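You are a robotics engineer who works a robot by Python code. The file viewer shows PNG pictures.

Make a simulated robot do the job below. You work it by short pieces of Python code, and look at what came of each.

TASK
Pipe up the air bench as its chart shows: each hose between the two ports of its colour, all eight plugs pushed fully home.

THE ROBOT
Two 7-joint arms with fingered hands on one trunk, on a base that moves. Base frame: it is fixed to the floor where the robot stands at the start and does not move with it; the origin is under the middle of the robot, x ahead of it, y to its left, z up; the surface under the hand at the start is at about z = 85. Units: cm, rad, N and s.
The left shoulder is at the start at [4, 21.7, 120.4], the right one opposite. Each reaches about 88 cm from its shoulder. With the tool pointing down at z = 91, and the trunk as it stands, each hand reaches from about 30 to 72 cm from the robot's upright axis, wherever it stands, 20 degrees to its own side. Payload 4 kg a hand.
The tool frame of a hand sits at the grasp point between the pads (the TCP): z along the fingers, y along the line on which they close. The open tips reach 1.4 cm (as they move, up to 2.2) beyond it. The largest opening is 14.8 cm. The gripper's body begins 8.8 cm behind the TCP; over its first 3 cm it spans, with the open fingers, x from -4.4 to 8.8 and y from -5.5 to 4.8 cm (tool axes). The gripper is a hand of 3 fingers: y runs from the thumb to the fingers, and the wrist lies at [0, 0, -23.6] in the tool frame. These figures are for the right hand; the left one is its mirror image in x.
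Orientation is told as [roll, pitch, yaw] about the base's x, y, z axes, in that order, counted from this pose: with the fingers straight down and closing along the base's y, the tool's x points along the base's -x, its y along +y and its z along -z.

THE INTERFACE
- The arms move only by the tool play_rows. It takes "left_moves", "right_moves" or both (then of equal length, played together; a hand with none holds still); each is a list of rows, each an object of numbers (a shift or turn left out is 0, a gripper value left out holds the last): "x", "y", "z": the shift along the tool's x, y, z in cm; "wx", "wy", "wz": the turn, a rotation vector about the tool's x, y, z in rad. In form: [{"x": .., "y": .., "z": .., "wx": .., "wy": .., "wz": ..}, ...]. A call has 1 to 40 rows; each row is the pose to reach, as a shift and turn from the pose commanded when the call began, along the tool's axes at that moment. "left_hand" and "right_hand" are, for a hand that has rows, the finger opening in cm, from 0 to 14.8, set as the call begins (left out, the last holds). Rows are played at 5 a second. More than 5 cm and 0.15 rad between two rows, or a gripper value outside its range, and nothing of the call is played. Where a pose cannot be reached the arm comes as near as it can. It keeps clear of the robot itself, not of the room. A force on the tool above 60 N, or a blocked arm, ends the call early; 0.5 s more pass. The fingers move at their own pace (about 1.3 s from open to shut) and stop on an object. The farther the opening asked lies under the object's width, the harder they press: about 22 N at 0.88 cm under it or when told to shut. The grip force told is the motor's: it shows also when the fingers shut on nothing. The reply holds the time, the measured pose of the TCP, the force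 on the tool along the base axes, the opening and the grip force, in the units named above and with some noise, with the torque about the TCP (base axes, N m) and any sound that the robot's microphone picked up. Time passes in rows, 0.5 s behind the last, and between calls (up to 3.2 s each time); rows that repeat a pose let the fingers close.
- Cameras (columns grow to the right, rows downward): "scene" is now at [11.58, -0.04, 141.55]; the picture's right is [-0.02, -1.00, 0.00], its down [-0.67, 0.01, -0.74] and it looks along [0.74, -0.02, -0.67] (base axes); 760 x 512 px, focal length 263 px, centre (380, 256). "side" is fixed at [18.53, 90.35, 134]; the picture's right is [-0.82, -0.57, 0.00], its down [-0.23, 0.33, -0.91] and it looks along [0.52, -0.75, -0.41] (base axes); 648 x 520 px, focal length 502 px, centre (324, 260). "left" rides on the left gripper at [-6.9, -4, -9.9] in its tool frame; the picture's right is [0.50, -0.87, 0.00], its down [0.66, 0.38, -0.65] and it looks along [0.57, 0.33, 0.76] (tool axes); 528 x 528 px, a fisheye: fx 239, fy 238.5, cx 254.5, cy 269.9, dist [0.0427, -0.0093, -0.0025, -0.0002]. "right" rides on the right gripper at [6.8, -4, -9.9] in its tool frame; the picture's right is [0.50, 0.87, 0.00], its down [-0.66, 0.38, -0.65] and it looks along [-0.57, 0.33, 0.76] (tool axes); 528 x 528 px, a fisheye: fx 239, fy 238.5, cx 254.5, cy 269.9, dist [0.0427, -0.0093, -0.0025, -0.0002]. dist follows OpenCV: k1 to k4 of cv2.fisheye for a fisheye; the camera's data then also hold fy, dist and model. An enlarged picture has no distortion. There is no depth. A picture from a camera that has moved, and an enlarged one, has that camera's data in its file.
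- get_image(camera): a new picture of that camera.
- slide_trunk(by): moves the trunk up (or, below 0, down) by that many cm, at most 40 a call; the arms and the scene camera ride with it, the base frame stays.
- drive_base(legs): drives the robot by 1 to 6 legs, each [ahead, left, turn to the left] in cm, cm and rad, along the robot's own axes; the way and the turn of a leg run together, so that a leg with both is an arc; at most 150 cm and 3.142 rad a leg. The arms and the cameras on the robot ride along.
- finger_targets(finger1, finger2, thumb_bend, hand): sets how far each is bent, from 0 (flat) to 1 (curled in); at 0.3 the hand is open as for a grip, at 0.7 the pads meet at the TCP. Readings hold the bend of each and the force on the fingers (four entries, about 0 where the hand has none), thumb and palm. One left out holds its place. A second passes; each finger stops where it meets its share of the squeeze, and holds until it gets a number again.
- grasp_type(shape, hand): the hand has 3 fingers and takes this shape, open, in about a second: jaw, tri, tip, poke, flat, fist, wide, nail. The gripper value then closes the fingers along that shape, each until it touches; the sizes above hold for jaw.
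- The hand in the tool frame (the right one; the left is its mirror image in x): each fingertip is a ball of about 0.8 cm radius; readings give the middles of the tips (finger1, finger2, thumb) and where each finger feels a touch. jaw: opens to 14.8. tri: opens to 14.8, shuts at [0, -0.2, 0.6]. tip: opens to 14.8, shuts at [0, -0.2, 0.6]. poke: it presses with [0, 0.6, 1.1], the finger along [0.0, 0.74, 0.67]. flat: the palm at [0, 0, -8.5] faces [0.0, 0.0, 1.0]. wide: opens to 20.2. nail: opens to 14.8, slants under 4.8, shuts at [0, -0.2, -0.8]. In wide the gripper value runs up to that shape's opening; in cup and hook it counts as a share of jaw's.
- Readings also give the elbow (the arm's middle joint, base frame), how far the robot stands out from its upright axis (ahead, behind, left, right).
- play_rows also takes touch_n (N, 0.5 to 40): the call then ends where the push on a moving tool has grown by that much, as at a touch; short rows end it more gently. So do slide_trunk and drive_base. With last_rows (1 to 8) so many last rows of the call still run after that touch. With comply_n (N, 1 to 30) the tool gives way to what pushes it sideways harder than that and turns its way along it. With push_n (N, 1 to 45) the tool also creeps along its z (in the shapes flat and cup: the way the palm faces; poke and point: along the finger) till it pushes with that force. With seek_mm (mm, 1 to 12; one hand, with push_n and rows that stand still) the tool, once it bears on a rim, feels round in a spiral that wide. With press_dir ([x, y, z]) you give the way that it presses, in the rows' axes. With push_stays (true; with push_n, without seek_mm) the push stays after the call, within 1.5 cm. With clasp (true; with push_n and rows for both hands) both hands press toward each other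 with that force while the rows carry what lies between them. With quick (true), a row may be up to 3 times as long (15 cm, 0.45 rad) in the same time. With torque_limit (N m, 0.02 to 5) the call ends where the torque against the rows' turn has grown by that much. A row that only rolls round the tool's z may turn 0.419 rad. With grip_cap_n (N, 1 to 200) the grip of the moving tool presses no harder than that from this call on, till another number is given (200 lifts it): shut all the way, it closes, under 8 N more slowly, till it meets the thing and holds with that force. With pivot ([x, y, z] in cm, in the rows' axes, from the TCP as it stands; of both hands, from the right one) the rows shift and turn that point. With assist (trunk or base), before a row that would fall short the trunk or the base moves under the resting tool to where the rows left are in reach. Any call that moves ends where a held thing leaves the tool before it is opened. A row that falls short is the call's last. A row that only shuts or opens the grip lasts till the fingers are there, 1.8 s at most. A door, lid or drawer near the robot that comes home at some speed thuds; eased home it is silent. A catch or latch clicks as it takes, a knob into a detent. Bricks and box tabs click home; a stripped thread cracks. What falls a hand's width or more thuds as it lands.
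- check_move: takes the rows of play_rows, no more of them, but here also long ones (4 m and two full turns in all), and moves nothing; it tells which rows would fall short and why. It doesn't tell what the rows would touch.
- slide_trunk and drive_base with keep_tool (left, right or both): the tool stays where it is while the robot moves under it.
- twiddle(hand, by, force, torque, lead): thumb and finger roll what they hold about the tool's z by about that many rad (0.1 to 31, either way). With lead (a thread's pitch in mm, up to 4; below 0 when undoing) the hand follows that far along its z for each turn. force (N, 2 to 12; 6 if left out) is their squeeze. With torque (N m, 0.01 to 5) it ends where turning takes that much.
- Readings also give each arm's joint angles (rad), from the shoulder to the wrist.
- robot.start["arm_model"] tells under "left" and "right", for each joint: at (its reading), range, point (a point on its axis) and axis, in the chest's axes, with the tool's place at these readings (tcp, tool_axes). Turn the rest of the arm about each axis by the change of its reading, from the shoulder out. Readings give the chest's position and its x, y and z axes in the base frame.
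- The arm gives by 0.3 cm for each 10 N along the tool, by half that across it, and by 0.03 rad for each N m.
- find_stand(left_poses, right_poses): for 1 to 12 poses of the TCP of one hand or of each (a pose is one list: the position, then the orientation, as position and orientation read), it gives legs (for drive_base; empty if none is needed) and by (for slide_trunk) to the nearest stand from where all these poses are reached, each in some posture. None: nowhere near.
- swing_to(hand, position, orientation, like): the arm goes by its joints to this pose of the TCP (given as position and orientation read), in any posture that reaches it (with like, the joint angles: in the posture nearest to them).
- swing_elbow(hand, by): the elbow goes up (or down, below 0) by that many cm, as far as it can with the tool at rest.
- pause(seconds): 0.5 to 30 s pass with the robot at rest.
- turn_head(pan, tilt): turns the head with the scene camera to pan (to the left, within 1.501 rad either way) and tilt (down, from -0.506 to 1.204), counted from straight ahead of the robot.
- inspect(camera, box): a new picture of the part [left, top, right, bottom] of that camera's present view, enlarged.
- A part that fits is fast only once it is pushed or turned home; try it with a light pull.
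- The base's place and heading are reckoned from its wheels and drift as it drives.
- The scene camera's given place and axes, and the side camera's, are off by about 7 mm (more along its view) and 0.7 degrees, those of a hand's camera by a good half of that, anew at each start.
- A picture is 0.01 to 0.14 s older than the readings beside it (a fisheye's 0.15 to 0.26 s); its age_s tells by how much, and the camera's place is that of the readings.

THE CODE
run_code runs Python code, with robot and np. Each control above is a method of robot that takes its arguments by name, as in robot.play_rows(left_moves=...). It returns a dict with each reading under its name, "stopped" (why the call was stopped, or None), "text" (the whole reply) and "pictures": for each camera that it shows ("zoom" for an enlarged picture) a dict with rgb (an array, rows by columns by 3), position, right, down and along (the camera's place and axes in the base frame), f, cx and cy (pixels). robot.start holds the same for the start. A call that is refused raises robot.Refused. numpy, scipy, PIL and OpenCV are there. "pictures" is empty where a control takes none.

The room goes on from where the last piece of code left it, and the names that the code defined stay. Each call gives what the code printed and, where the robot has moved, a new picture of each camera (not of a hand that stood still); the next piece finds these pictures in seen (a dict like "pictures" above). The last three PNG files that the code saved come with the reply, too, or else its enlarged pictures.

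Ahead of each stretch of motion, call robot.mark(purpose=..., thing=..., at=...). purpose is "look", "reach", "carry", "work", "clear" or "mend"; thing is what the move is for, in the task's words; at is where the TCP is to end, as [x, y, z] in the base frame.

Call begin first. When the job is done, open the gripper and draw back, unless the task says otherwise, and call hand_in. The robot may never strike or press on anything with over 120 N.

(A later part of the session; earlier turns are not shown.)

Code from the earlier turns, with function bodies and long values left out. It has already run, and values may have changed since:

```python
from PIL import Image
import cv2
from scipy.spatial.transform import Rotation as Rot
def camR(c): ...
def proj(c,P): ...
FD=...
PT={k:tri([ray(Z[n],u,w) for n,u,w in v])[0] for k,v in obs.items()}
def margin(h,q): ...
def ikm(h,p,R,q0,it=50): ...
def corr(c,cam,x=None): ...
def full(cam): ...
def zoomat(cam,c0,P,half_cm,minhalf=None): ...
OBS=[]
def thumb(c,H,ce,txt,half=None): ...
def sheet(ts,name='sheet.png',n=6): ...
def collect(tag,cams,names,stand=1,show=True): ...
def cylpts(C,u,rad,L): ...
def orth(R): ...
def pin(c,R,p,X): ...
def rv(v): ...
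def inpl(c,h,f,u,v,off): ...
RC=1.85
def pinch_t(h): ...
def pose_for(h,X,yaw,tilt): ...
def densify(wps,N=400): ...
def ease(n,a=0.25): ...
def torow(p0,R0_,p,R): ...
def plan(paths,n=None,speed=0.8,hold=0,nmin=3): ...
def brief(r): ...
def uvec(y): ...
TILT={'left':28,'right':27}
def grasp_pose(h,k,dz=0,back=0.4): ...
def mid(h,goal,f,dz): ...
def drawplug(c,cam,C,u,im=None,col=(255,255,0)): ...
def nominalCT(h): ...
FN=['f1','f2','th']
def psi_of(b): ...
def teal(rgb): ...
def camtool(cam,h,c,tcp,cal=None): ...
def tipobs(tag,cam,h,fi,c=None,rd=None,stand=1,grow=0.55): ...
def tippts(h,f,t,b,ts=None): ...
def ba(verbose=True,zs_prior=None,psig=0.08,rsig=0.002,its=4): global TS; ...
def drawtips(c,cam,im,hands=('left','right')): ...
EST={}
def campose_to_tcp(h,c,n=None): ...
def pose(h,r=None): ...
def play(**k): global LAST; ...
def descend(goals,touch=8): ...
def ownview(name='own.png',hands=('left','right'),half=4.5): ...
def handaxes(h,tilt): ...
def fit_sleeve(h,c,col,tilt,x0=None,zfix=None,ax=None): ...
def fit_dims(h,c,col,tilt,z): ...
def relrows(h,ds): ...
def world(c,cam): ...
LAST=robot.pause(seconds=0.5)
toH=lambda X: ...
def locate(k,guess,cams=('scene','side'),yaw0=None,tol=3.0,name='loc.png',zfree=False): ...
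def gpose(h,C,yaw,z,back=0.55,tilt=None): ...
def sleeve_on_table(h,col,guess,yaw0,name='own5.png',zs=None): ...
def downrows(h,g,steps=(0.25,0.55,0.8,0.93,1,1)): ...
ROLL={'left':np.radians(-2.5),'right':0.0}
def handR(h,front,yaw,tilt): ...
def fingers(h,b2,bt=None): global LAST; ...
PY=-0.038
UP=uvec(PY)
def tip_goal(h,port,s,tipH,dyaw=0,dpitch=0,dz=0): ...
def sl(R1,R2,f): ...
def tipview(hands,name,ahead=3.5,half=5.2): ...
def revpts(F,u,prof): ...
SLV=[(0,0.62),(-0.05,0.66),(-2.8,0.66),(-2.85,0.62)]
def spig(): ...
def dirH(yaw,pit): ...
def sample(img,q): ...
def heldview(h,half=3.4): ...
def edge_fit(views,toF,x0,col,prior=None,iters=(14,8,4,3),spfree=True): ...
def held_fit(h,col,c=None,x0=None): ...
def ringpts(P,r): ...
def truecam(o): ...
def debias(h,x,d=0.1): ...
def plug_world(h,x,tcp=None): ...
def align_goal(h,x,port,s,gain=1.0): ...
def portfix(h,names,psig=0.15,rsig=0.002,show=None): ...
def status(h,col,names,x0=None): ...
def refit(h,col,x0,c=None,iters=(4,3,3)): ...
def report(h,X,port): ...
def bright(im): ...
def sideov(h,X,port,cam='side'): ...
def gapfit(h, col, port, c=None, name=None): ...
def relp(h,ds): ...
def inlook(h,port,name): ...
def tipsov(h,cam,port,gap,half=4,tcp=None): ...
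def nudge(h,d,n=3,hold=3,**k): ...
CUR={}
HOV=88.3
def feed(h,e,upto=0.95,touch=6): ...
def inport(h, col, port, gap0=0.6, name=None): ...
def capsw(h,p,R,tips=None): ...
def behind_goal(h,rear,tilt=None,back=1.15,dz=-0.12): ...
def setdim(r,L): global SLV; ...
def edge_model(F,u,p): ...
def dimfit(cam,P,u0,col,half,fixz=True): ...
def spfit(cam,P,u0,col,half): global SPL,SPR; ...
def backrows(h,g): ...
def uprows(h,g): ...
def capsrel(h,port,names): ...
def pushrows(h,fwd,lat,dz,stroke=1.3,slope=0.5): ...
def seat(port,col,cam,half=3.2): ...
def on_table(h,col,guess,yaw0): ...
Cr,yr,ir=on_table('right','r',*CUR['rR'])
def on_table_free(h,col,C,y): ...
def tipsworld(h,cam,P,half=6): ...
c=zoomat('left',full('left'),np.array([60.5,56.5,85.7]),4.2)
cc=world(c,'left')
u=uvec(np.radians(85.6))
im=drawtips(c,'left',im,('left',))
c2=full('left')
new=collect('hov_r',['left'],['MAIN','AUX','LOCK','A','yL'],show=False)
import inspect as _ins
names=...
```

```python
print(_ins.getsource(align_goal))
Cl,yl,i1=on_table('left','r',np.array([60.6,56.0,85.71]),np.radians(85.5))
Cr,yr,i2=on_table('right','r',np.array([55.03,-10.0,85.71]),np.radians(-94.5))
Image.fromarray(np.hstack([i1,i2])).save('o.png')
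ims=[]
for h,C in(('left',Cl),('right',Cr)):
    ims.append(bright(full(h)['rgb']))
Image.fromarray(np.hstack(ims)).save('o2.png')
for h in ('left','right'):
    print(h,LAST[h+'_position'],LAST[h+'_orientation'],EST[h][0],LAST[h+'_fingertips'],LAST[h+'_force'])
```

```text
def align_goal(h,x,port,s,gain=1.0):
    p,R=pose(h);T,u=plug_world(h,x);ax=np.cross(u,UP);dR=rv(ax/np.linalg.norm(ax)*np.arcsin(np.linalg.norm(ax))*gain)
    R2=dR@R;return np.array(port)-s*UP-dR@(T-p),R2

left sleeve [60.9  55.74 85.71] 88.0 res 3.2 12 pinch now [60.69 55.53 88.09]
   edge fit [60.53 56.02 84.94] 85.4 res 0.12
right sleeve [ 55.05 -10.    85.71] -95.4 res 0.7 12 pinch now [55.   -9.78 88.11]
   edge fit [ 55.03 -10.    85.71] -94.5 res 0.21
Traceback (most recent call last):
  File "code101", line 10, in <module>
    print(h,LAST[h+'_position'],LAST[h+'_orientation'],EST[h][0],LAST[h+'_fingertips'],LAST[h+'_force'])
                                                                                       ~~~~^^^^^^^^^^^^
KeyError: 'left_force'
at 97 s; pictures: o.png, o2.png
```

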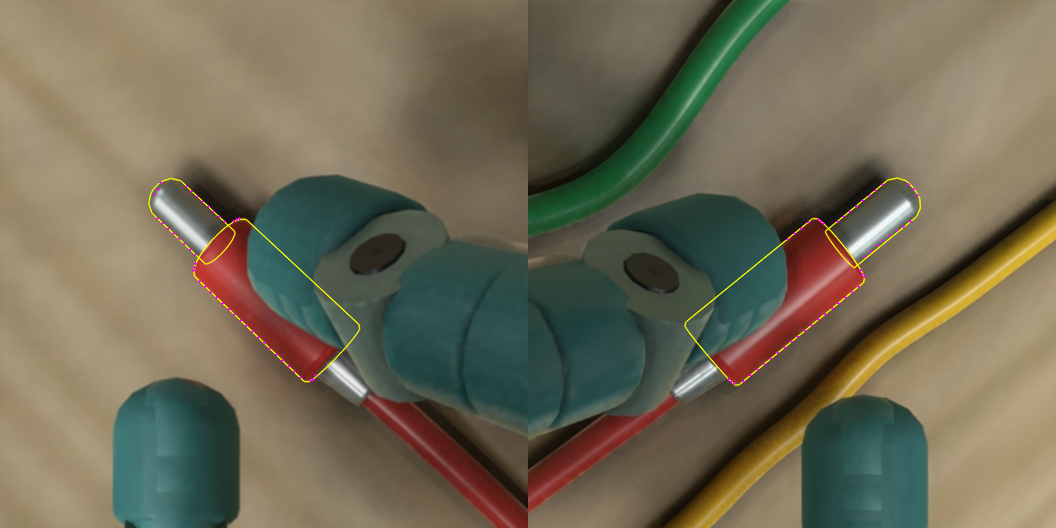

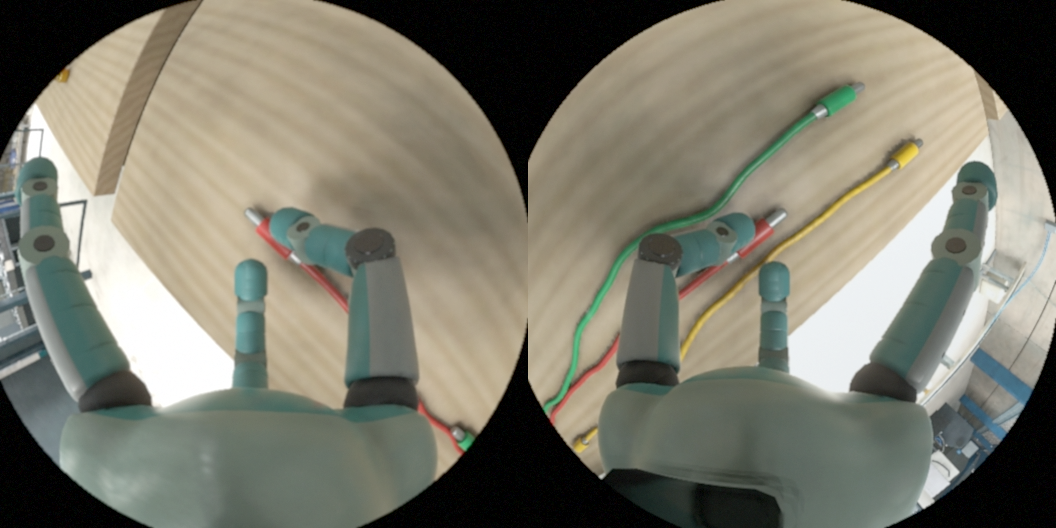

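```python
gl=gpose('left',[60.58,55.98,85.71],np.radians(85.5),86.1,back=0.45)
gr=gpose('right',Cr,yr,86.04,back=0.45)
robot.mark(purpose='reach',thing='red hose plugs',at=[float(v) for v in gl[0]])
r=play(left_moves=downrows('left',gl),right_moves=downrows('right',gr))
print(r.keys())
```

```text
t 98.3 stopped: None
left tcp [60.31 56.06 87.22] pinch [60.32 55.66 86.19] F [0.8, 0.2, 0.9]  T [0.0, -0.04, 0.01] q [ 1.55  0.41 -2.09  2.   -2.6   2.15  0.34] elb [57.32, 66.83, 119.65]
    bend [0.01, 0.63, 0.63] ff [0.0, 0.2, 0.0, 0.0, 0.0, 0.0] tips [[-9.8, 5.64, -1.38], [1.84, 0.98, 0.72], [-0.01, -2.11, 0.67]] grip 0.1
right tcp [ 55.02 -10.08  87.1 ] pinch [55.06 -9.53 86.15] F [-0.4, -0.7, 0.1]  T [-0.03, 0.0, 0.02] q [ 1.74  1.06 -2.29  2.14 -2.57  1.8   0.16] elb [42.18, -19.16, 122.76]
    bend [0.0, 0.63, 0.63] ff [0.1, 0.0, 0.0, 0.0, 0.1, 0.0] tips [[9.69, 5.58, -1.38], [-1.8, 0.99, 0.58], [-0.02, -2.06, 0.68]] grip 0.1
  > left joints allow a turn about the tool's z of: [3.665, -2.793]
  > right joints allow a turn about the tool's z of: [3.142, -3.316]
dict_keys(['stopped', 'text', 'time_s', 'left_position', 'left_orientation', 'left_wrist_force', 'left_wrist_torque', 'left_finger_gap', 'left_grasp_force', 'left_shape', 'left_bend', 'left_finger forces', 'left_fingertips', 'left_joint angles', 'left_elbow', 'right_position', 'right_orientation', 'right_wrist_force', 'right_wrist_torque', 'right_finger_gap', 'right_grasp_force', 'right_shape', 'right_bend', 'right_finger forces', 'right_fingertips', 'right_joint angles', 'right_elbow', "left joints allow a turn about the tool's z of", "right joints allow a turn about the tool's z of", 'trunk travel left (down, up)', 'robot x, y, heading', 'stands out', 'chest position', 'chest axes', 'head pan, tilt', 'pictures'])
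at 98 s; pictures: scene, right, left, side
```

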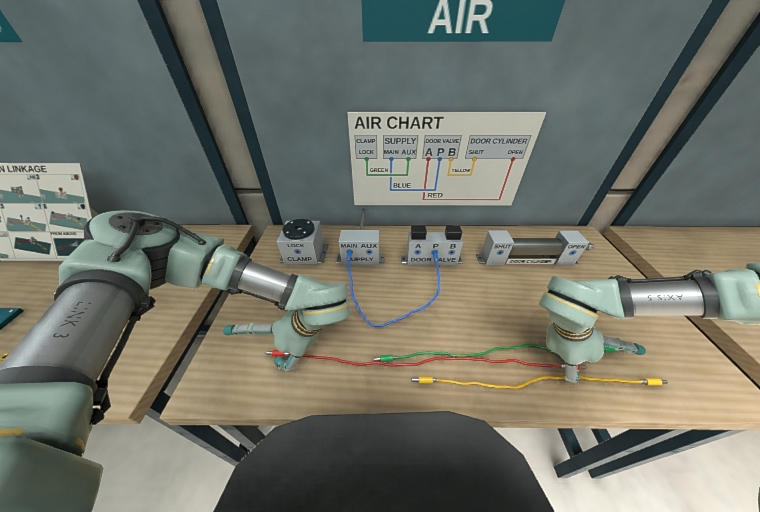

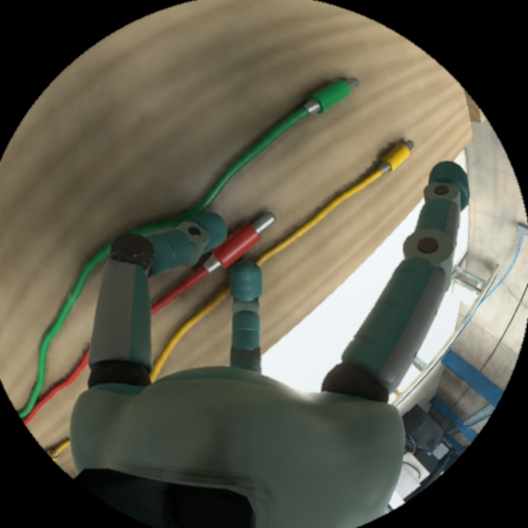

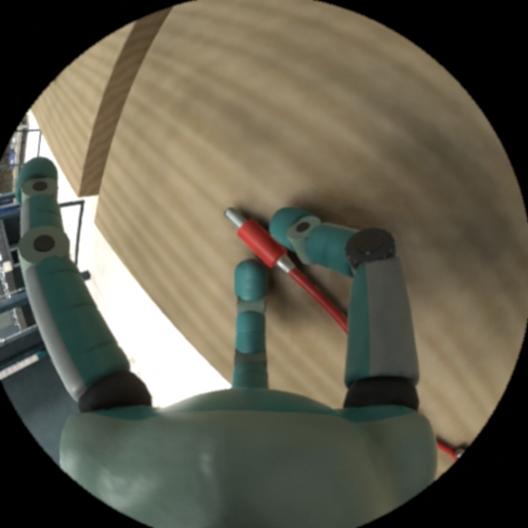

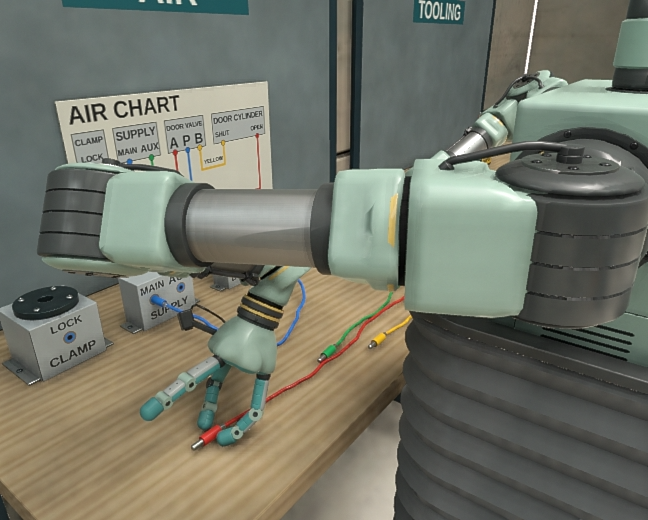

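```python
Cl,yl,i1=on_table('left','r',np.array([60.5,56.0,85.71]),np.radians(85.5))
Cr,yr,i2=on_table('right','r',np.array([55.03,-10.0,85.71]),np.radians(-94.5))
Image.fromarray(np.hstack([i1,i2])).save('o.png')
a=zoomat('side',full('side'),np.array([60.2,56,86]),4.5,minhalf=15)
b=zoomat('scene',full('scene'),np.array([55,-10,86]),4.5,minhalf=10)
c=zoomat('scene',full('scene'),np.array([60.2,56,86]),4.5,minhalf=10)
Image.fromarray(np.hstack([bright(x['rgb'][:512,:512]) for x in (a,b,c)])).save('o2.png')
for h,C,y in(('left',Cl,yl),('right',Cr,yr)):
    p,R=EST[h];d=p+R@pinch_t(h)-C;print(h,'pinch-C along',d@uvec(y),'left',d@uvec(y+np.pi/2),'z',d[2])
    print([ (p+R@np.array(t)).round(2) for t in LAST[h+'_fingertips']])
```

```text
left sleeve [60.62 55.89 85.71] 85.9 res 1.7 14 pinch now [60.43 55.51 86.02]
   edge fit [60.52 55.95 85.51] 85.3 res 0.24
right sleeve [ 54.97 -10.05  85.71] -95.2 res 0.8 13 pinch now [54.9  -9.6  86.04]
   edge fit [ 54.9  -10.05  85.61] -94.3 res 0.21
left pinch-C along -0.4463435217275343 left 0.056106799850865724 z 0.31109231738403764
[array([60.72, 64.25, 94.79]), array([58.67, 55.57, 85.74]), array([62.26, 55.31, 85.97])]
right pinch-C along -0.44940064261193924 left -0.03670760646323141 z 0.3345505985268602
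[array([ 54.14, -19.45,  93.31]), array([53.16, -9.33, 86.  ]), array([56.67, -9.67, 85.92])]
at 98 s; pictures: o.png, o2.png
```

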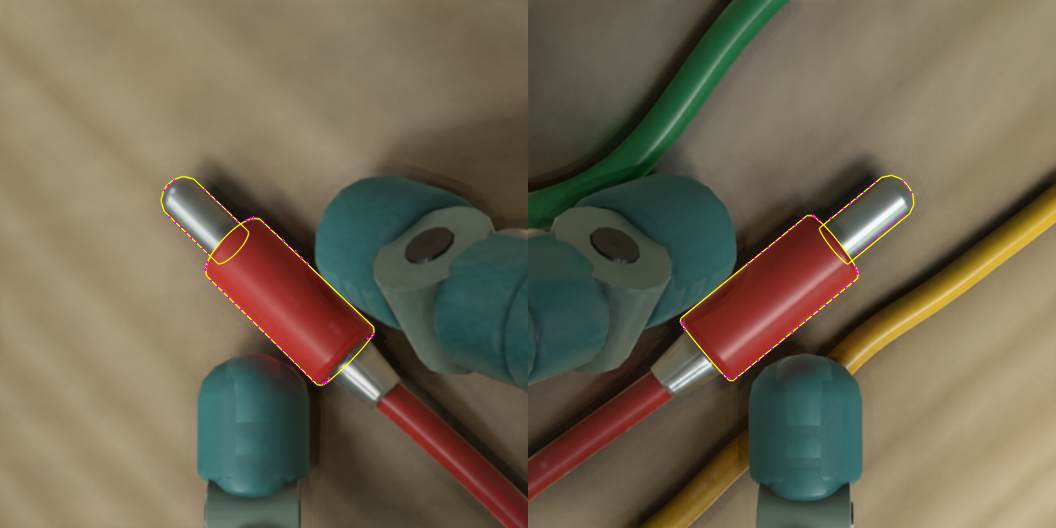

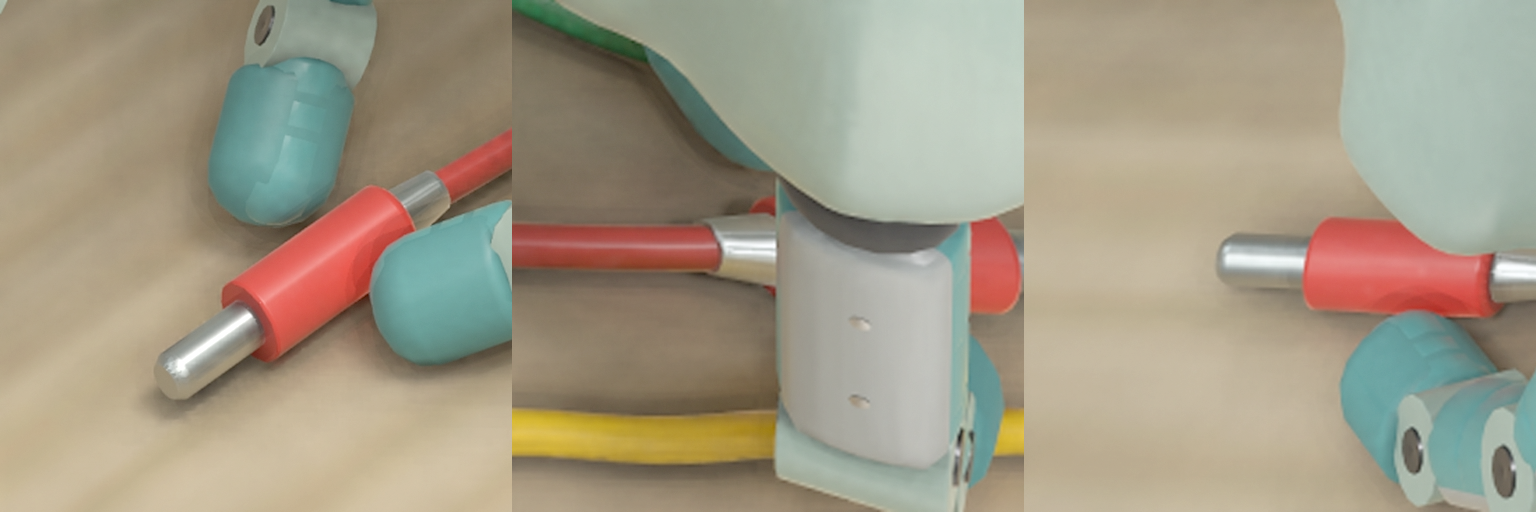

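```python
for h,C in(('left',Cl),('right',Cr)):
    p,R=EST[h];print(h,'caps closed',capsw(h,p,R).round(2))
    for fi in (1,2):
        X,_=tippts(h,FN[fi],LAST[h+'_fingertips'][fi],LAST[h+'_bend'][fi]);X=p+X@R.T;print(FN[fi],'lowest',X[:,2].min().round(2))
# overlay of the left tips and plug in the side and scene cameras
def ov_table(h,cam,C,y,half=4.0,sh=np.zeros(3)):
    a=zoomat(cam,full(cam),C,half,minhalf=12);cc=world(a,cam);im=bright(cc['rgb']).copy();p,R=EST[h]
    F=C+uvec(y)*1.43+sh
    for pts in [revpts(F,uvec(y),SLV),revpts(F,uvec(y),spig())]:
        cv2.polylines(im,[cv2.convexHull(np.round(pin(cc,camR(cc),cc['position'],pts)-.5).astype(np.int32))],True,(255,255,0),1)
    for fi in (1,2):
        X,_=tippts(h,FN[fi],LAST[h+'_fingertips'][fi],LAST[h+'_bend'][fi]);X=p+sh+X@R.T
        cv2.polylines(im,[cv2.convexHull(np.round(pin(cc,camR(cc),cc['position'],X)-.5).astype(np.int32))],True,(255,0,0),1)
    return im[:512,:600]
Image.fromarray(np.hstack([ov_table('left',c,Cl,yl,sh=np.array([-0.3,0,0])) for c in('side','scene')])).save('o.png')
```

```text
left caps closed [[59.36 56.46 86.43]
 [60.91 55.94 86.51]]
f2 lowest 84.67
th lowest 84.93
right caps closed [[ 53.71 -10.44  86.37]
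 [ 55.32 -10.17  86.43]]
f2 lowest 84.96
th lowest 84.88
at 98 s; pictures: o.png
```

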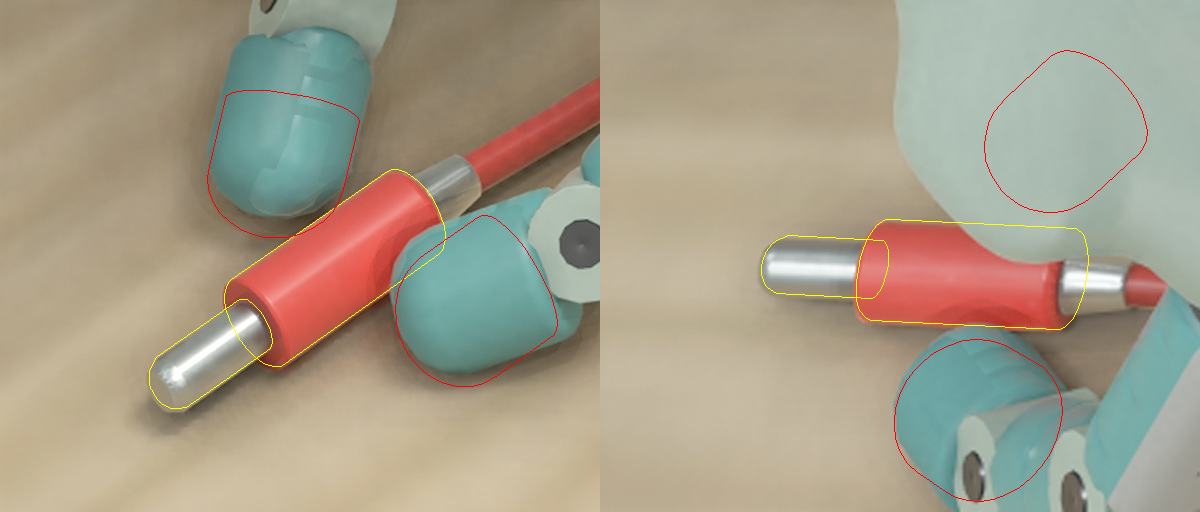

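```python
robot.mark(purpose='reach',thing='red hose plugs',at=[float(v) for v in LAST['left_position']])
fingers('left',0.715,0.722)
fingers('right',0.715,0.722)
```

```text
t 99.5 stopped: None
left tcp [60.31 56.06 87.21] pinch [60.32 55.66 86.18] F [0.4, -1.1, 0.2] [-0.19, -0.2, 0.05] T [-0.03, -0.03, -0.01] q [ 1.55  0.41 -2.09  2.   -2.6   2.15  0.34] elb [57.32, 66.83, 119.65]
    bend [0.01, 0.63, 0.71] ff [0.0, 9.0, 0.0, 0.1, 8.8, 0.0] tips [[-9.8, 5.64, -1.38], [1.45, 1.38, 0.95], [-0.04, -0.09, 0.21]] grip 9.3
right tcp [ 55.   -10.09  87.1 ] pinch [55.04 -9.54 86.15] F [-0.2, -0.2, 1.2] [-0.17, 0.13, 0.35] T [0.0, 0.0, -0.01] q [ 1.74  1.06 -2.29  2.14 -2.57  1.8   0.16] elb [42.18, -19.16, 122.76]
    bend [0.0, 0.63, 0.63] ff [0.0, 0.0, 0.1, 0.0, 0.0, 0.0] tips [[9.69, 5.58, -1.38], [-1.8, 0.99, 0.58], [-0.02, -2.06, 0.68]] grip 0.1
  > left_touch: [-, [1.12, 0.93, 0.99], [0.55, -0.11, 1.15]]
t 100.7 stopped: None
left tcp [60.32 56.04 87.21] pinch [60.34 55.64 86.18] F [0.3, -0.5, -0.6] [0.08, -0.71, 0.23] T [-0.01, 0.01, 0.05] q [ 1.55  0.41 -2.09  2.   -2.6   2.15  0.34] elb [57.32, 66.83, 119.65]
    bend [0.01, 0.63, 0.72] ff [0.0, 8.2, 0.1, 0.0, 8.1, 0.1] tips [[-9.8, 5.64, -1.38], [1.45, 1.38, 0.95], [-0.02, -0.18, 0.28]] grip 8.7
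right tcp [ 55.02 -10.06  87.11] pinch [55.06 -9.51 86.16] F [1.1, 1.7, 0.2] [0.08, 0.63, 0.34] T [-0.02, 0.03, -0.02] q [ 1.74  1.06 -2.29  2.14 -2.57  1.8   0.16] elb [42.18, -19.16, 122.76]
    bend [0.0, 0.63, 0.7] ff [0.1, 9.5, 0.1, 0.0, 10.0, 0.0] tips [[9.69, 5.58, -1.38], [-1.28, 1.42, 1.0], [0.0, -0.17, 0.28]] grip 9.2
  > left_touch: [-, [1.06, 0.86, 0.98], [0.48, -0.25, 1.15]]
  > right_touch: [-, [-1.17, 0.91, 1.17], [-0.5, -0.26, 1.27]]
at 101 s; pictures: scene, right, left, side
```

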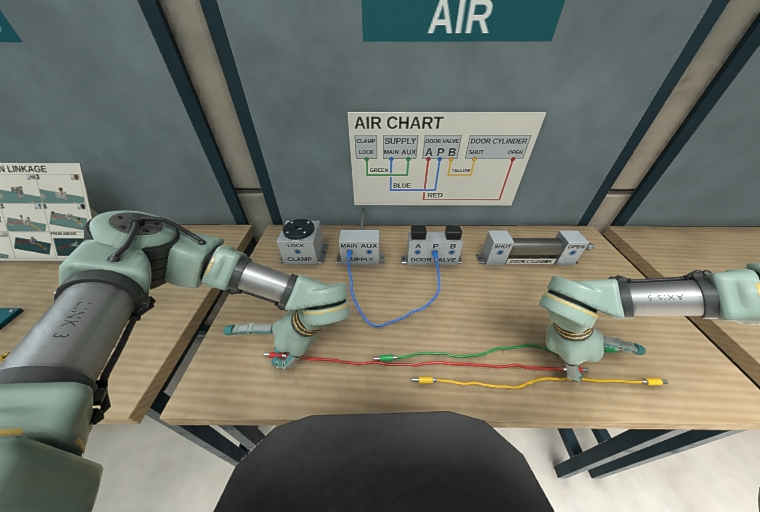

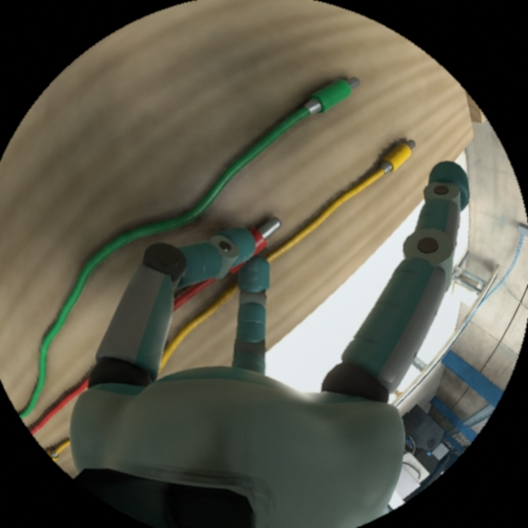

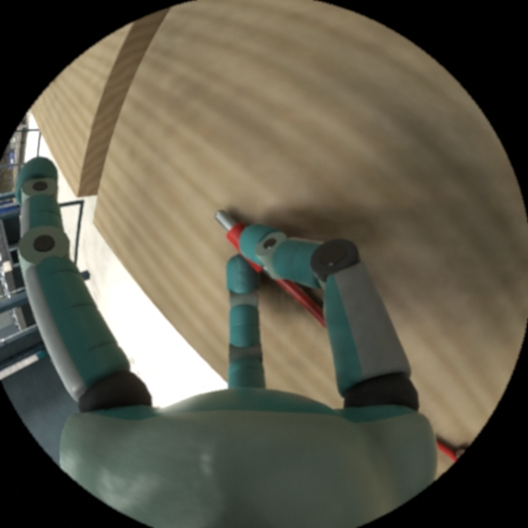

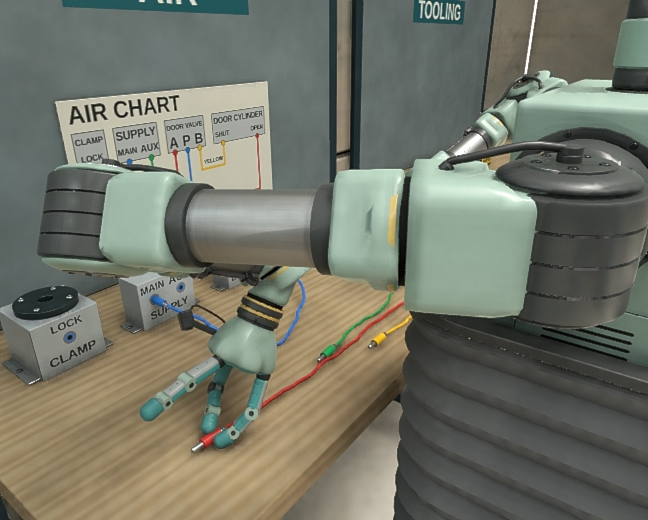

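```python
XH={}
ims=[]
for h in('left','right'):
    x,im,c=held_fit(h,'r',x0=[2.3,0.5 if h=='left' else -0.5,-0.45,0,0.0]);XH[h]=x;ims.append(bright(im))
    A=handaxes(h,TILT[h]);T=np.array(LAST[h+'_touch'][1:],float);TH=(T-pinch_t(h))@A
    u=dirH(*x[3:]);print(' touches in hand frame',TH.round(2))
    for t in TH:
        d=t-x[:3];d2=d-u*(d@u);print('   along',round(d@u,2),'radial',d2.round(2),'r',np.linalg.norm(d2).round(2),'elev',np.degrees(np.arcsin(d2[2]/np.linalg.norm(d2))).round(0))
Image.fromarray(np.hstack(ims)).save('o.png')
a=zoomat('side',full('side'),np.array([59.8,56,86]),3.5,minhalf=15)
b=zoomat('scene',full('scene'),np.array([57.5,31,86]),5,minhalf=10)
Image.fromarray(np.hstack([bright(x['rgb'][:512,:600]) for x in (a,b)])).save('o2.png')
```

```text
left front [ 2.24  0.5  -0.34] yaw,pitch [ 0.11 -4.78] tip [ 3.83  0.5  -0.48] sd [0.01 0.02 0.04] [0.5 0.7] res 0.28
 touches in hand frame [[ 0.58  1.27 -0.11]
 [ 0.63  0.01 -0.22]]
   along -1.67 radial [0.01 0.77 0.1 ] r 0.78 elev 7.0
   along -1.61 radial [ 0.   -0.48 -0.01] r 0.48 elev -1.0
right front [ 2.02 -0.52 -0.42] yaw,pitch [1.74 0.47] tip [ 3.62 -0.47 -0.41] sd [0.01 0.02 0.04] [0.53 0.83] res 0.3
 touches in hand frame [[ 0.59 -1.37 -0.34]
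 [ 0.63 -0.02 -0.43]]
   along -1.46 radial [ 0.02 -0.81  0.09] r 0.81 elev 7.0
   along -1.38 radial [-0.02  0.54  0.  ] r 0.54 elev 0.0
at 101 s; pictures: o.png, o2.png
```

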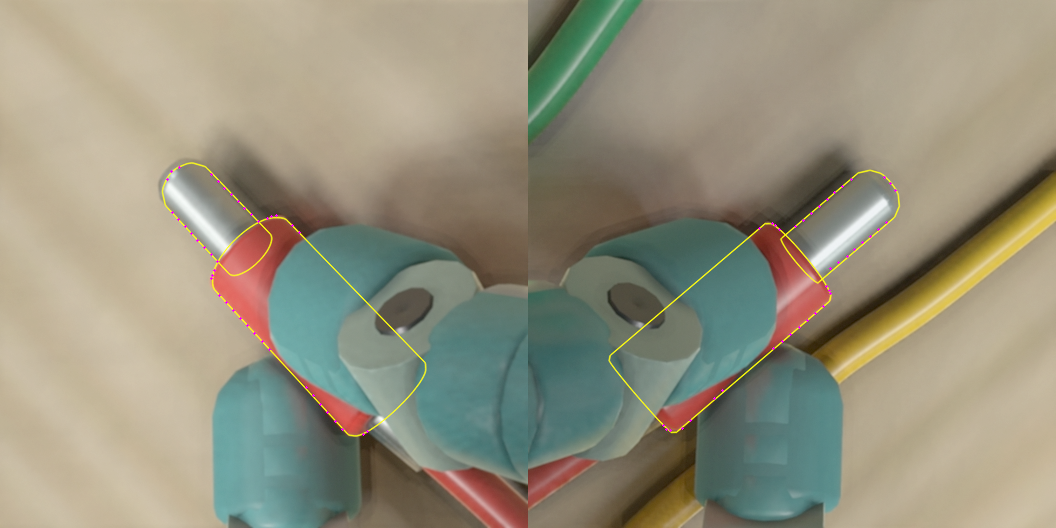

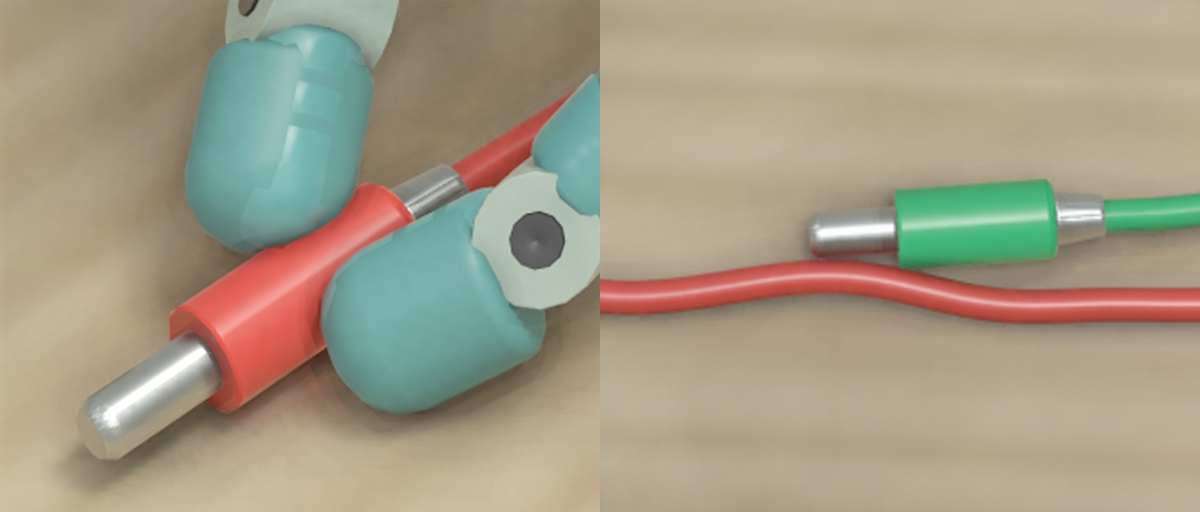

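```python
zs=[0.3,0.9,1.8,3.2,5.0,7.0,8.8,10.2,10.9,11.0]
def liftds(sg,inw=1.0,dx=-0.5,zs=zs): return [[dx*min(1,z/3),sg*inw*min(1,z/7),z] for z in zs]
mv=dict(left_moves=relrows('left',liftds(-1)),right_moves=relrows('right',liftds(1)))
print(robot.check_move(**mv)['text'][:400])
robot.mark(purpose='carry',thing='red hose',at=[float(v) for v in np.array(LAST['left_position'])+[-0.5,-1,11]])
r=play(**mv)
```

```text
every row is in reach
left fingertips at the last pose, as now bent (base frame): [[60.1, 63.3, 105.9], [57.9, 55.3, 97.0], [60.0, 55.0, 97.9]]
right fingertips at the last pose, as now bent (base frame): [[53.7, -18.3, 104.4], [52.6, -8.9, 97.0], [54.6, -9.1, 97.8]]
t 103.3 stopped: None
left tcp [59.65 55.08 98.11] pinch [59.67 54.68 97.08] F [-0.2, -0.4, 0.2]  T [-0.02, -0.03, 0.03] q [ 1.79  0.41 -2.    2.12 -2.42  2.27  0.27] elb [56.65, 66.98, 128.01]
    bend [0.01, 0.63, 0.72] ff [0.0, 8.1, 0.0, 0.0, 8.2, 0.0] tips [[-9.8, 5.64, -1.38], [1.45, 1.38, 0.95], [-0.02, -0.18, 0.28]] grip 8.7
right tcp [54.49 -9.15 98.17] pinch [54.53 -8.6  97.22] F [0.4, 0.4, 0.1]  T [-0.05, 0.01, 0.03] q [ 2.06  1.1  -2.28  2.26 -2.45  2.05 -0.04] elb [39.56, -20.03, 128.65]
    bend [0.0, 0.63, 0.71] ff [0.0, 8.3, 0.0, 0.1, 8.8, 0.0] tips [[9.69, 5.58, -1.38], [-1.47, 1.36, 1.01], [0.0, -0.17, 0.28]] grip 8.3
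  > left_touch: [-, [1.06, 0.95, 0.93], [0.42, -0.18, 1.08]]
  > right_touch: [-, [-1.22, 0.94, 1.23], [-0.5, -0.24, 1.23]]
  > left joints allow a turn about the tool's z of: [3.491, -3.142]
  > right joints allow a turn about the tool's z of: [3.316, -3.142]
at 103 s; pictures: scene, right, left, side
```

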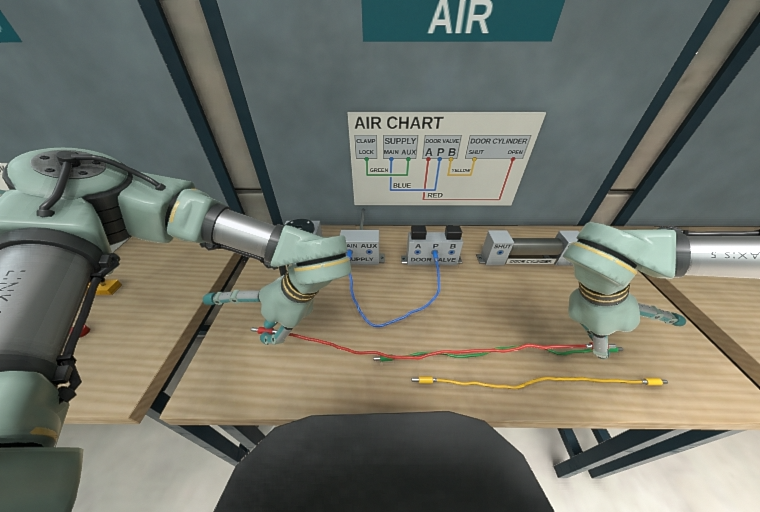

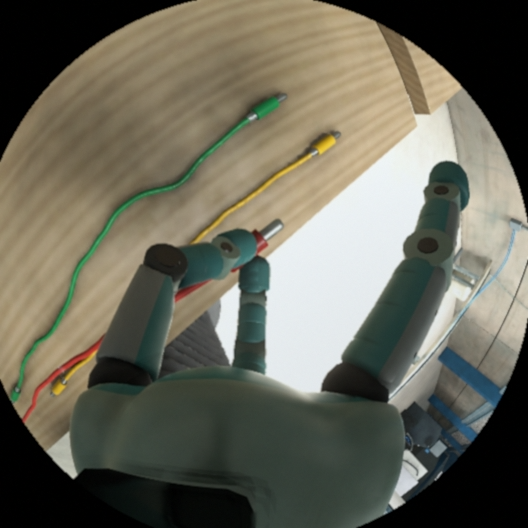

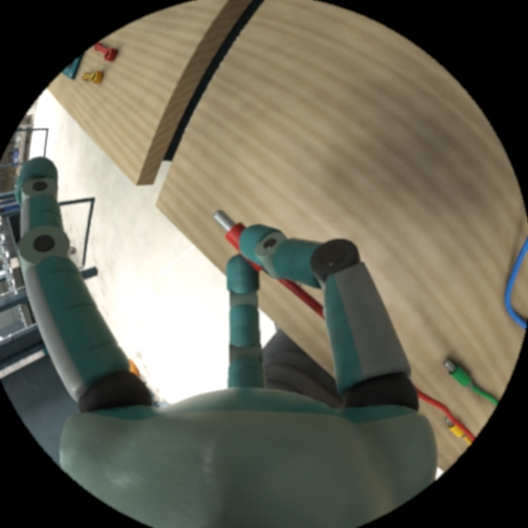

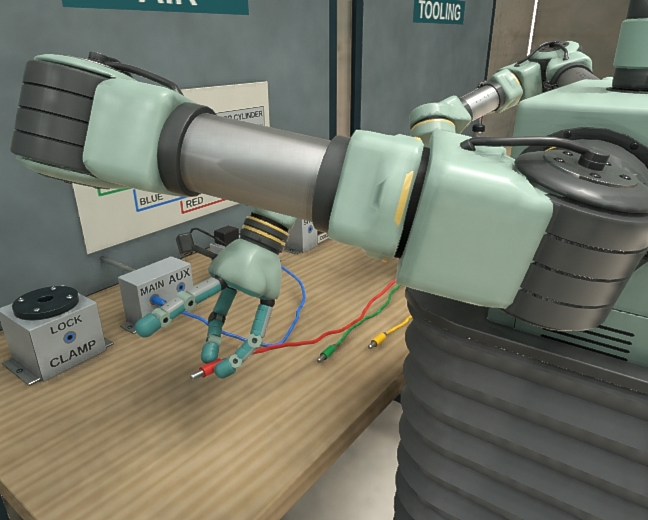

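```python
import types
fs=[k for k,v in globals().items() if isinstance(v,types.FunctionType) and v.__module__==play.__module__]
print(fs)
ims=[]
for h in('left','right'):
    x,im,c=held_fit(h,'r',x0=XH[h]*[1,1,1,1,0]);XH[h]=x;ims.append(bright(im))
Image.fromarray(np.hstack(ims)).save('o.png')
```

```text
['zoom', 'camR', 'ray', 'proj', 'tri', 'onz', 'Rof', 'ori', 'inplane', 'fk_chest', 'fk', 'rodr', 'fkj', 'ik', 'handR', 'sols', 'margin', 'ikm', 'evalset', 'corr', 'full', 'zoomat', 'cmask', 'comps', 'hullof', 'polyc', 'scale_at', 'findport', 'findplug', 'thumb', 'sheet', 'collect', 'cylpts', 'orth', 'pin', 'rv', 'ba', 'pose', 'inpl', 'f', 'pinch_t', 'pose_for', 'densify', 'ease', 'torow', 'plan', 'brief', 'play', 'uvec', 'grasp_pose', 'mid', 'drawplug', 'drawtips', 'nominalCT', 'psi_of', 'tippts', 'teal', 'camtool', 'tipobs', 'campose_to_tcp', 'descend', 'ownview', 'handaxes', 'fit_sleeve', 'fit_dims', 'relrows', 'fingers', 'world', 'toH', 'locate', 'gpose', 'sleeve_on_table', 'downrows', '_handR', 'tip_goal', 'sl', 'tipview', 'revpts', 'spig', 'dirH', 'sample', 'edge_model', 'edge_fit', 'heldview', 'held_fit', 'ringpts', 'truecam', 'debias', 'plug_world', 'align_goal', 'portfix', 'status', 'refit', 'report', 'bright', 'sideov', 'gapfit', 'relp', 'inlook', 'tipsov', 'nudge', 'feed', 'inport', 'capsw', 'behind_goal', 'setdim', 'dimfit', 'spfit', 'backrows', 'uprows', 'capsrel', 'pushrows', 'seat', 'on_table', 'on_table_free', 'tipsworld', 'ov_table', 'liftds']
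left front [ 2.34  0.59 -0.41] yaw,pitch [-1.95  1.14] tip [ 3.94  0.54 -0.38] sd [0.02 0.02 0.04] [0.47 0.71] res 0.17
right front [ 2.1 -0.7 -0.5] yaw,pitch [2.52 6.7 ] tip [ 3.68 -0.63 -0.32] sd [0.01 0.02 0.04] [0.5  0.86] res 0.39
at 104 s; pictures: o.png
```

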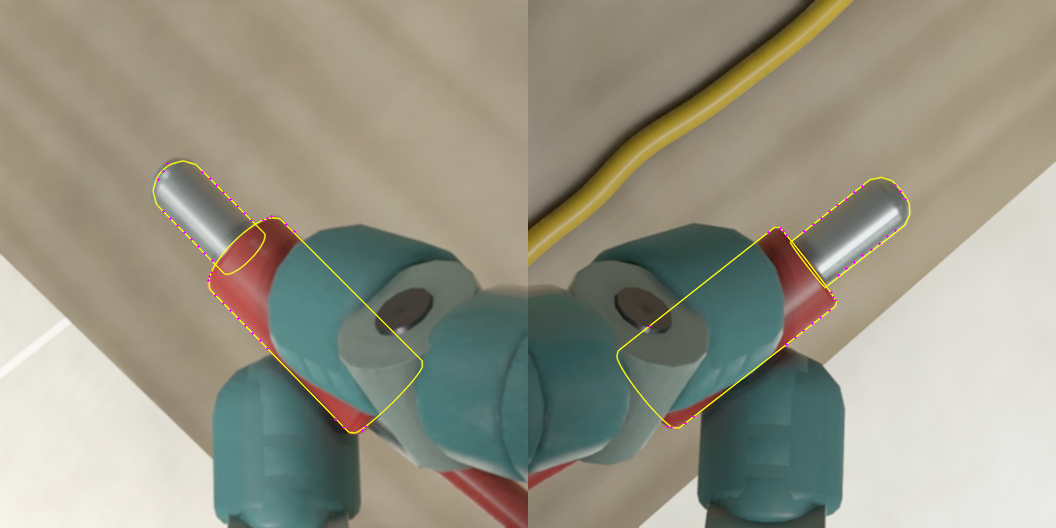

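```python
def marg(h,p,R,bx,by,dz=1.3):
    base=np.array([bx+0.41,by-0.09,120.3+dz]);q,e,P=ikm(h,p-base,R,np.array(LAST[h+'_joint angles']),it=60)
    return round(margin(h,q),2) if e<0.2 else -round(e,1)
items={}
for h,k,t in[('left','A',36),('right','OPEN',27),('left','B',36),('right','SHUT',27)]:
    items[k]=(h,)+pose_for(h,PT[k]-2.0*UP,PY,t)
for h,k,t in[('left','yL',36),('right','yR',27),('left','gL',34),('right','gR',27)]:
    items[k]=(h,)+gpose(h,CUR[k][0],CUR[k][1],86.05,tilt=t)
print(list(items))
for by in (9,7,5,3,1,-1,-3,-6):
    print(by,[marg(*v,18.8,by) for v in items.values()])
```

```text
['A', 'OPEN', 'B', 'SHUT', 'yL', 'yR', 'gL', 'gR']
9 [np.float64(0.44), np.float64(0.74), np.float64(0.46), np.float64(0.6), np.float64(0.42), np.float64(0.2), np.float64(0.39), np.float64(0.39)]
7 [np.float64(0.44), np.float64(0.71), np.float64(0.45), np.float64(0.6), np.float64(0.4), np.float64(0.19), np.float64(0.37), np.float64(0.42)]
5 [np.float64(0.45), np.float64(0.68), np.float64(0.44), np.float64(0.6), np.float64(0.38), np.float64(0.2), np.float64(0.36), np.float64(0.44)]
3 [np.float64(0.45), np.float64(0.66), np.float64(0.44), np.float64(0.6), np.float64(0.35), np.float64(0.2), np.float64(0.35), np.float64(0.45)]
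1 [np.float64(0.47), np.float64(0.64), np.float64(0.43), np.float64(0.59), np.float64(0.32), np.float64(0.21), np.float64(0.33), np.float64(0.46)]
-1 [np.float64(0.48), np.float64(0.63), np.float64(0.43), np.float64(0.54), np.float64(0.3), np.float64(0.23), np.float64(0.31), np.float64(0.47)]
-3 [np.float64(0.5), np.float64(0.61), np.float64(0.43), np.float64(0.49), np.float64(0.27), np.float64(0.25), np.float64(0.28), np.float64(0.49)]
-6 [np.float64(0.54), np.float64(0.6), np.float64(0.44), np.float64(0.41), np.float64(0.25), np.float64(0.29), np.float64(0.24), np.float64(0.5)]
at 104 s; pictures: none, as the robot has not moved
```

```python
for h,k,t in[('left','LOCK',33),('right','AUX',27)]:
    items[k]=(h,)+pose_for(h,PT[k]-2.0*UP,PY,t)
print(list(items))
for by in (33,28,24,20,16,12):
    print(by,[float(marg(*v,18.8,by)) for v in items.values()])
```

```text
['A', 'OPEN', 'B', 'SHUT', 'yL', 'yR', 'gL', 'gR', 'LOCK', 'AUX']
33 [0.15, -2.1, -19.6, 0.79, -4.1, 0.16, 0.16, 0.27, 0.64, 0.35]
28 [0.31, 0.46, -7.0, 0.72, 0.05, 0.13, 0.29, 0.26, 0.71, 0.18]
24 [0.42, 0.7, 0.11, 0.67, 0.15, 0.13, 0.39, 0.27, 0.79, -4.2]
20 [0.47, 0.83, 0.25, 0.64, 0.24, 0.14, 0.47, 0.29, 0.81, -14.4]
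16 [0.46, 0.82, 0.36, 0.62, 0.34, 0.17, 0.44, 0.32, 0.83, -18.2]
12 [0.44, 0.79, 0.47, 0.61, 0.43, 0.21, 0.41, 0.36, 0.77, -21.9]
at 104 s; pictures: none, as the robot has not moved
```

```python
scene1=full('scene');side1=full('side')
robot.mark(purpose='carry',thing='red hose',at=[float(v) for v in np.array(LAST['left_position'])+[0,-23.4,0]])
LAST=robot.drive_base(legs=[[0,-23.4,0]]);EST.clear();brief(LAST);print(LAST['robot x, y, heading'],LAST['chest position'])
```

```text
t 107.0 stopped: stopped in leg 1: the held thing left the tool; the commanded pose is now the measured one
left tcp [59.38 31.97 98.06] pinch [59.4  31.57 97.03] F [-0.2, -0.5, -0.7]  T [0.0, 0.02, 0.0] q [ 1.79  0.41 -2.    2.12 -2.42  2.27  0.26] elb [56.26, 44.28, 128.28]
    bend [0.01, 0.63, 0.72] ff [0.0, 8.2, 0.0, 0.0, 8.3, 0.1] tips [[-9.8, 5.64, -1.38], [1.45, 1.38, 0.95], [-0.02, -0.18, 0.28]] grip 7.7
right tcp [ 54.74 -31.97  98.13] pinch [ 54.78 -31.42  97.18] F [-0.6, 0.6, -0.2]  T [-0.01, -0.02, 0.03] q [ 2.06  1.11 -2.28  2.26 -2.45  2.05 -0.04] elb [39.56, -42.67, 128.68]
    bend [0.0, 0.68, 0.73] ff [0.0, 0.1, 0.0, 0.0, 0.0, 0.0] tips [[9.69, 5.58, -1.38], [-1.0, 0.4, 0.68], [0.06, -0.35, 0.27]] grip 0.1
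  > left_touch: [-, [1.07, 0.86, 0.97], [0.45, -0.22, 1.09]]
  > heard: thud
  > stopped in leg 1: the held thing left the tool; the commanded pose is now the measured one
[18.63, 10.82, 0.007] [19.13, 10.15, 121.61]
at 107 s; pictures: scene, right, left, side
```

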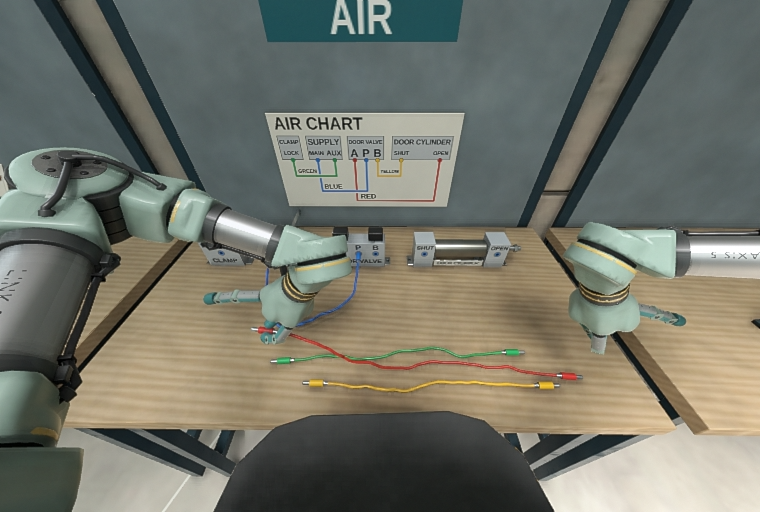

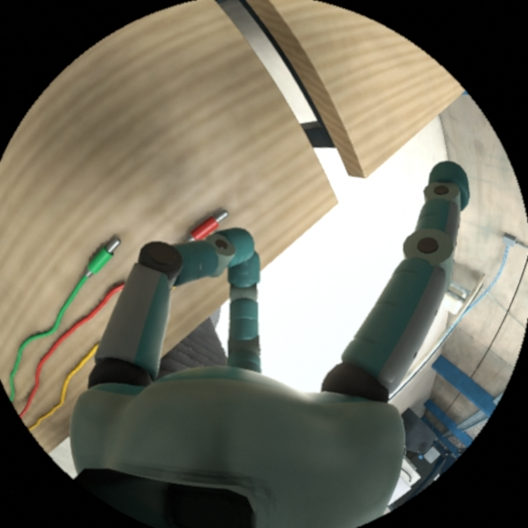

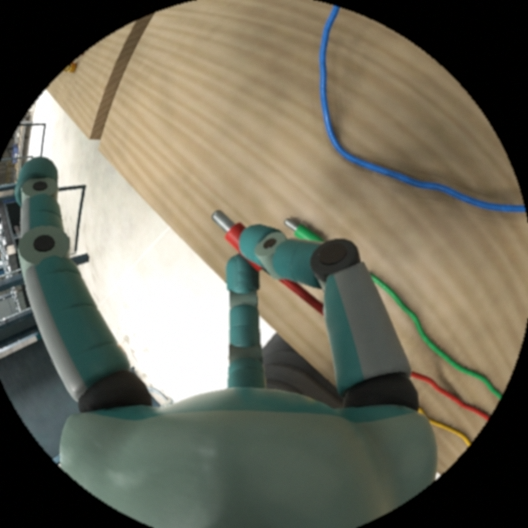

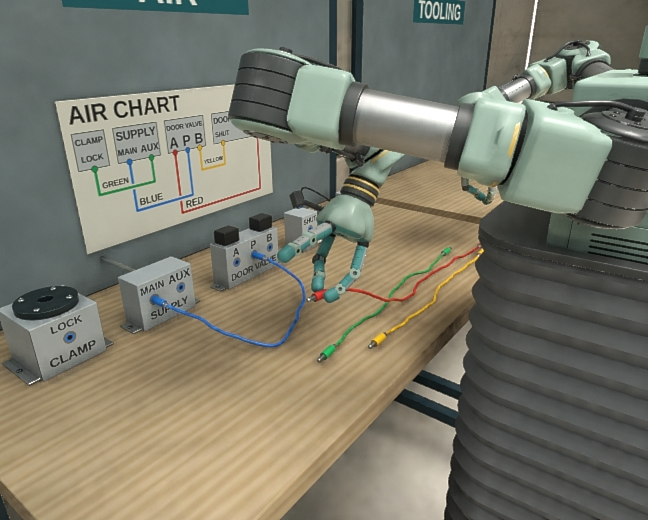

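```python
x,im,c=held_fit('left','r',x0=XH['left']);XH['left']=x;Image.fromarray(bright(im)).save('o.png')
print(FN,RC,FD)
def capH(h,fi,tip,bend,tilt):
    A=handaxes(h,tilt);X,_=tippts(h,FN[fi],tip,bend);XHd=(X-pinch_t(h))@A
    return XHd[:-32].reshape(32,9,3)[:,-1].mean(0).round(2),XHd[:,2].min().round(2)
for h,t,op,cl in[('right',27,[[-1.8,0.99,0.58],[-0.02,-2.06,0.68]],[[-1.47,1.36,1.01],[0,-0.17,0.28]]),('left',36,[[1.84,0.98,0.72],[-0.01,-2.11,0.67]],[[1.45,1.38,0.95],[-0.02,-0.18,0.28]])]:
    print(h,'open',capH(h,1,op[0],0.63,t),capH(h,2,op[1],0.63,t))
    print(h,'grip',capH(h,1,cl[0],0.63,t),capH(h,2,cl[1],0.72,t))
```

```text
left front [ 2.32  0.53 -0.23] yaw,pitch [-3.58  6.02] tip [ 3.91  0.43 -0.07] sd [0.02 0.02 0.04] [0.35 0.54] res 0.29
['f1', 'f2', 'th'] 1.85 {'right': {'f1': array([0.87, 0.5 , 0.  ]), 'f2': array([-0.87,  0.5 ,  0.  ]), 'th': array([ 0., -1.,  0.])}, 'left': {'f1': array([-0.87,  0.5 ,  0.  ]), 'f2': array([0.87, 0.5 , 0.  ]), 'th': array([ 0., -1.,  0.])}}
right open (array([-0.18, -1.93, -0.18]), np.float64(-1.09)) (array([-0.11,  1.95, -0.26]), np.float64(-1.17))
right grip (array([ 0.44, -2.09, -0.35]), np.float64(-1.26)) (array([0.57, 0.31, 0.52]), np.float64(-0.39))
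left open (array([-0.09,  1.92, -0.43]), np.float64(-1.35)) (array([-0.08, -2.01, -0.18]), np.float64(-1.1))
left grip (array([ 0.48,  2.08, -0.3 ]), np.float64(-1.23)) (array([ 0.49, -0.3 ,  0.62]), np.float64(-0.3))
at 107 s; pictures: o.png
```

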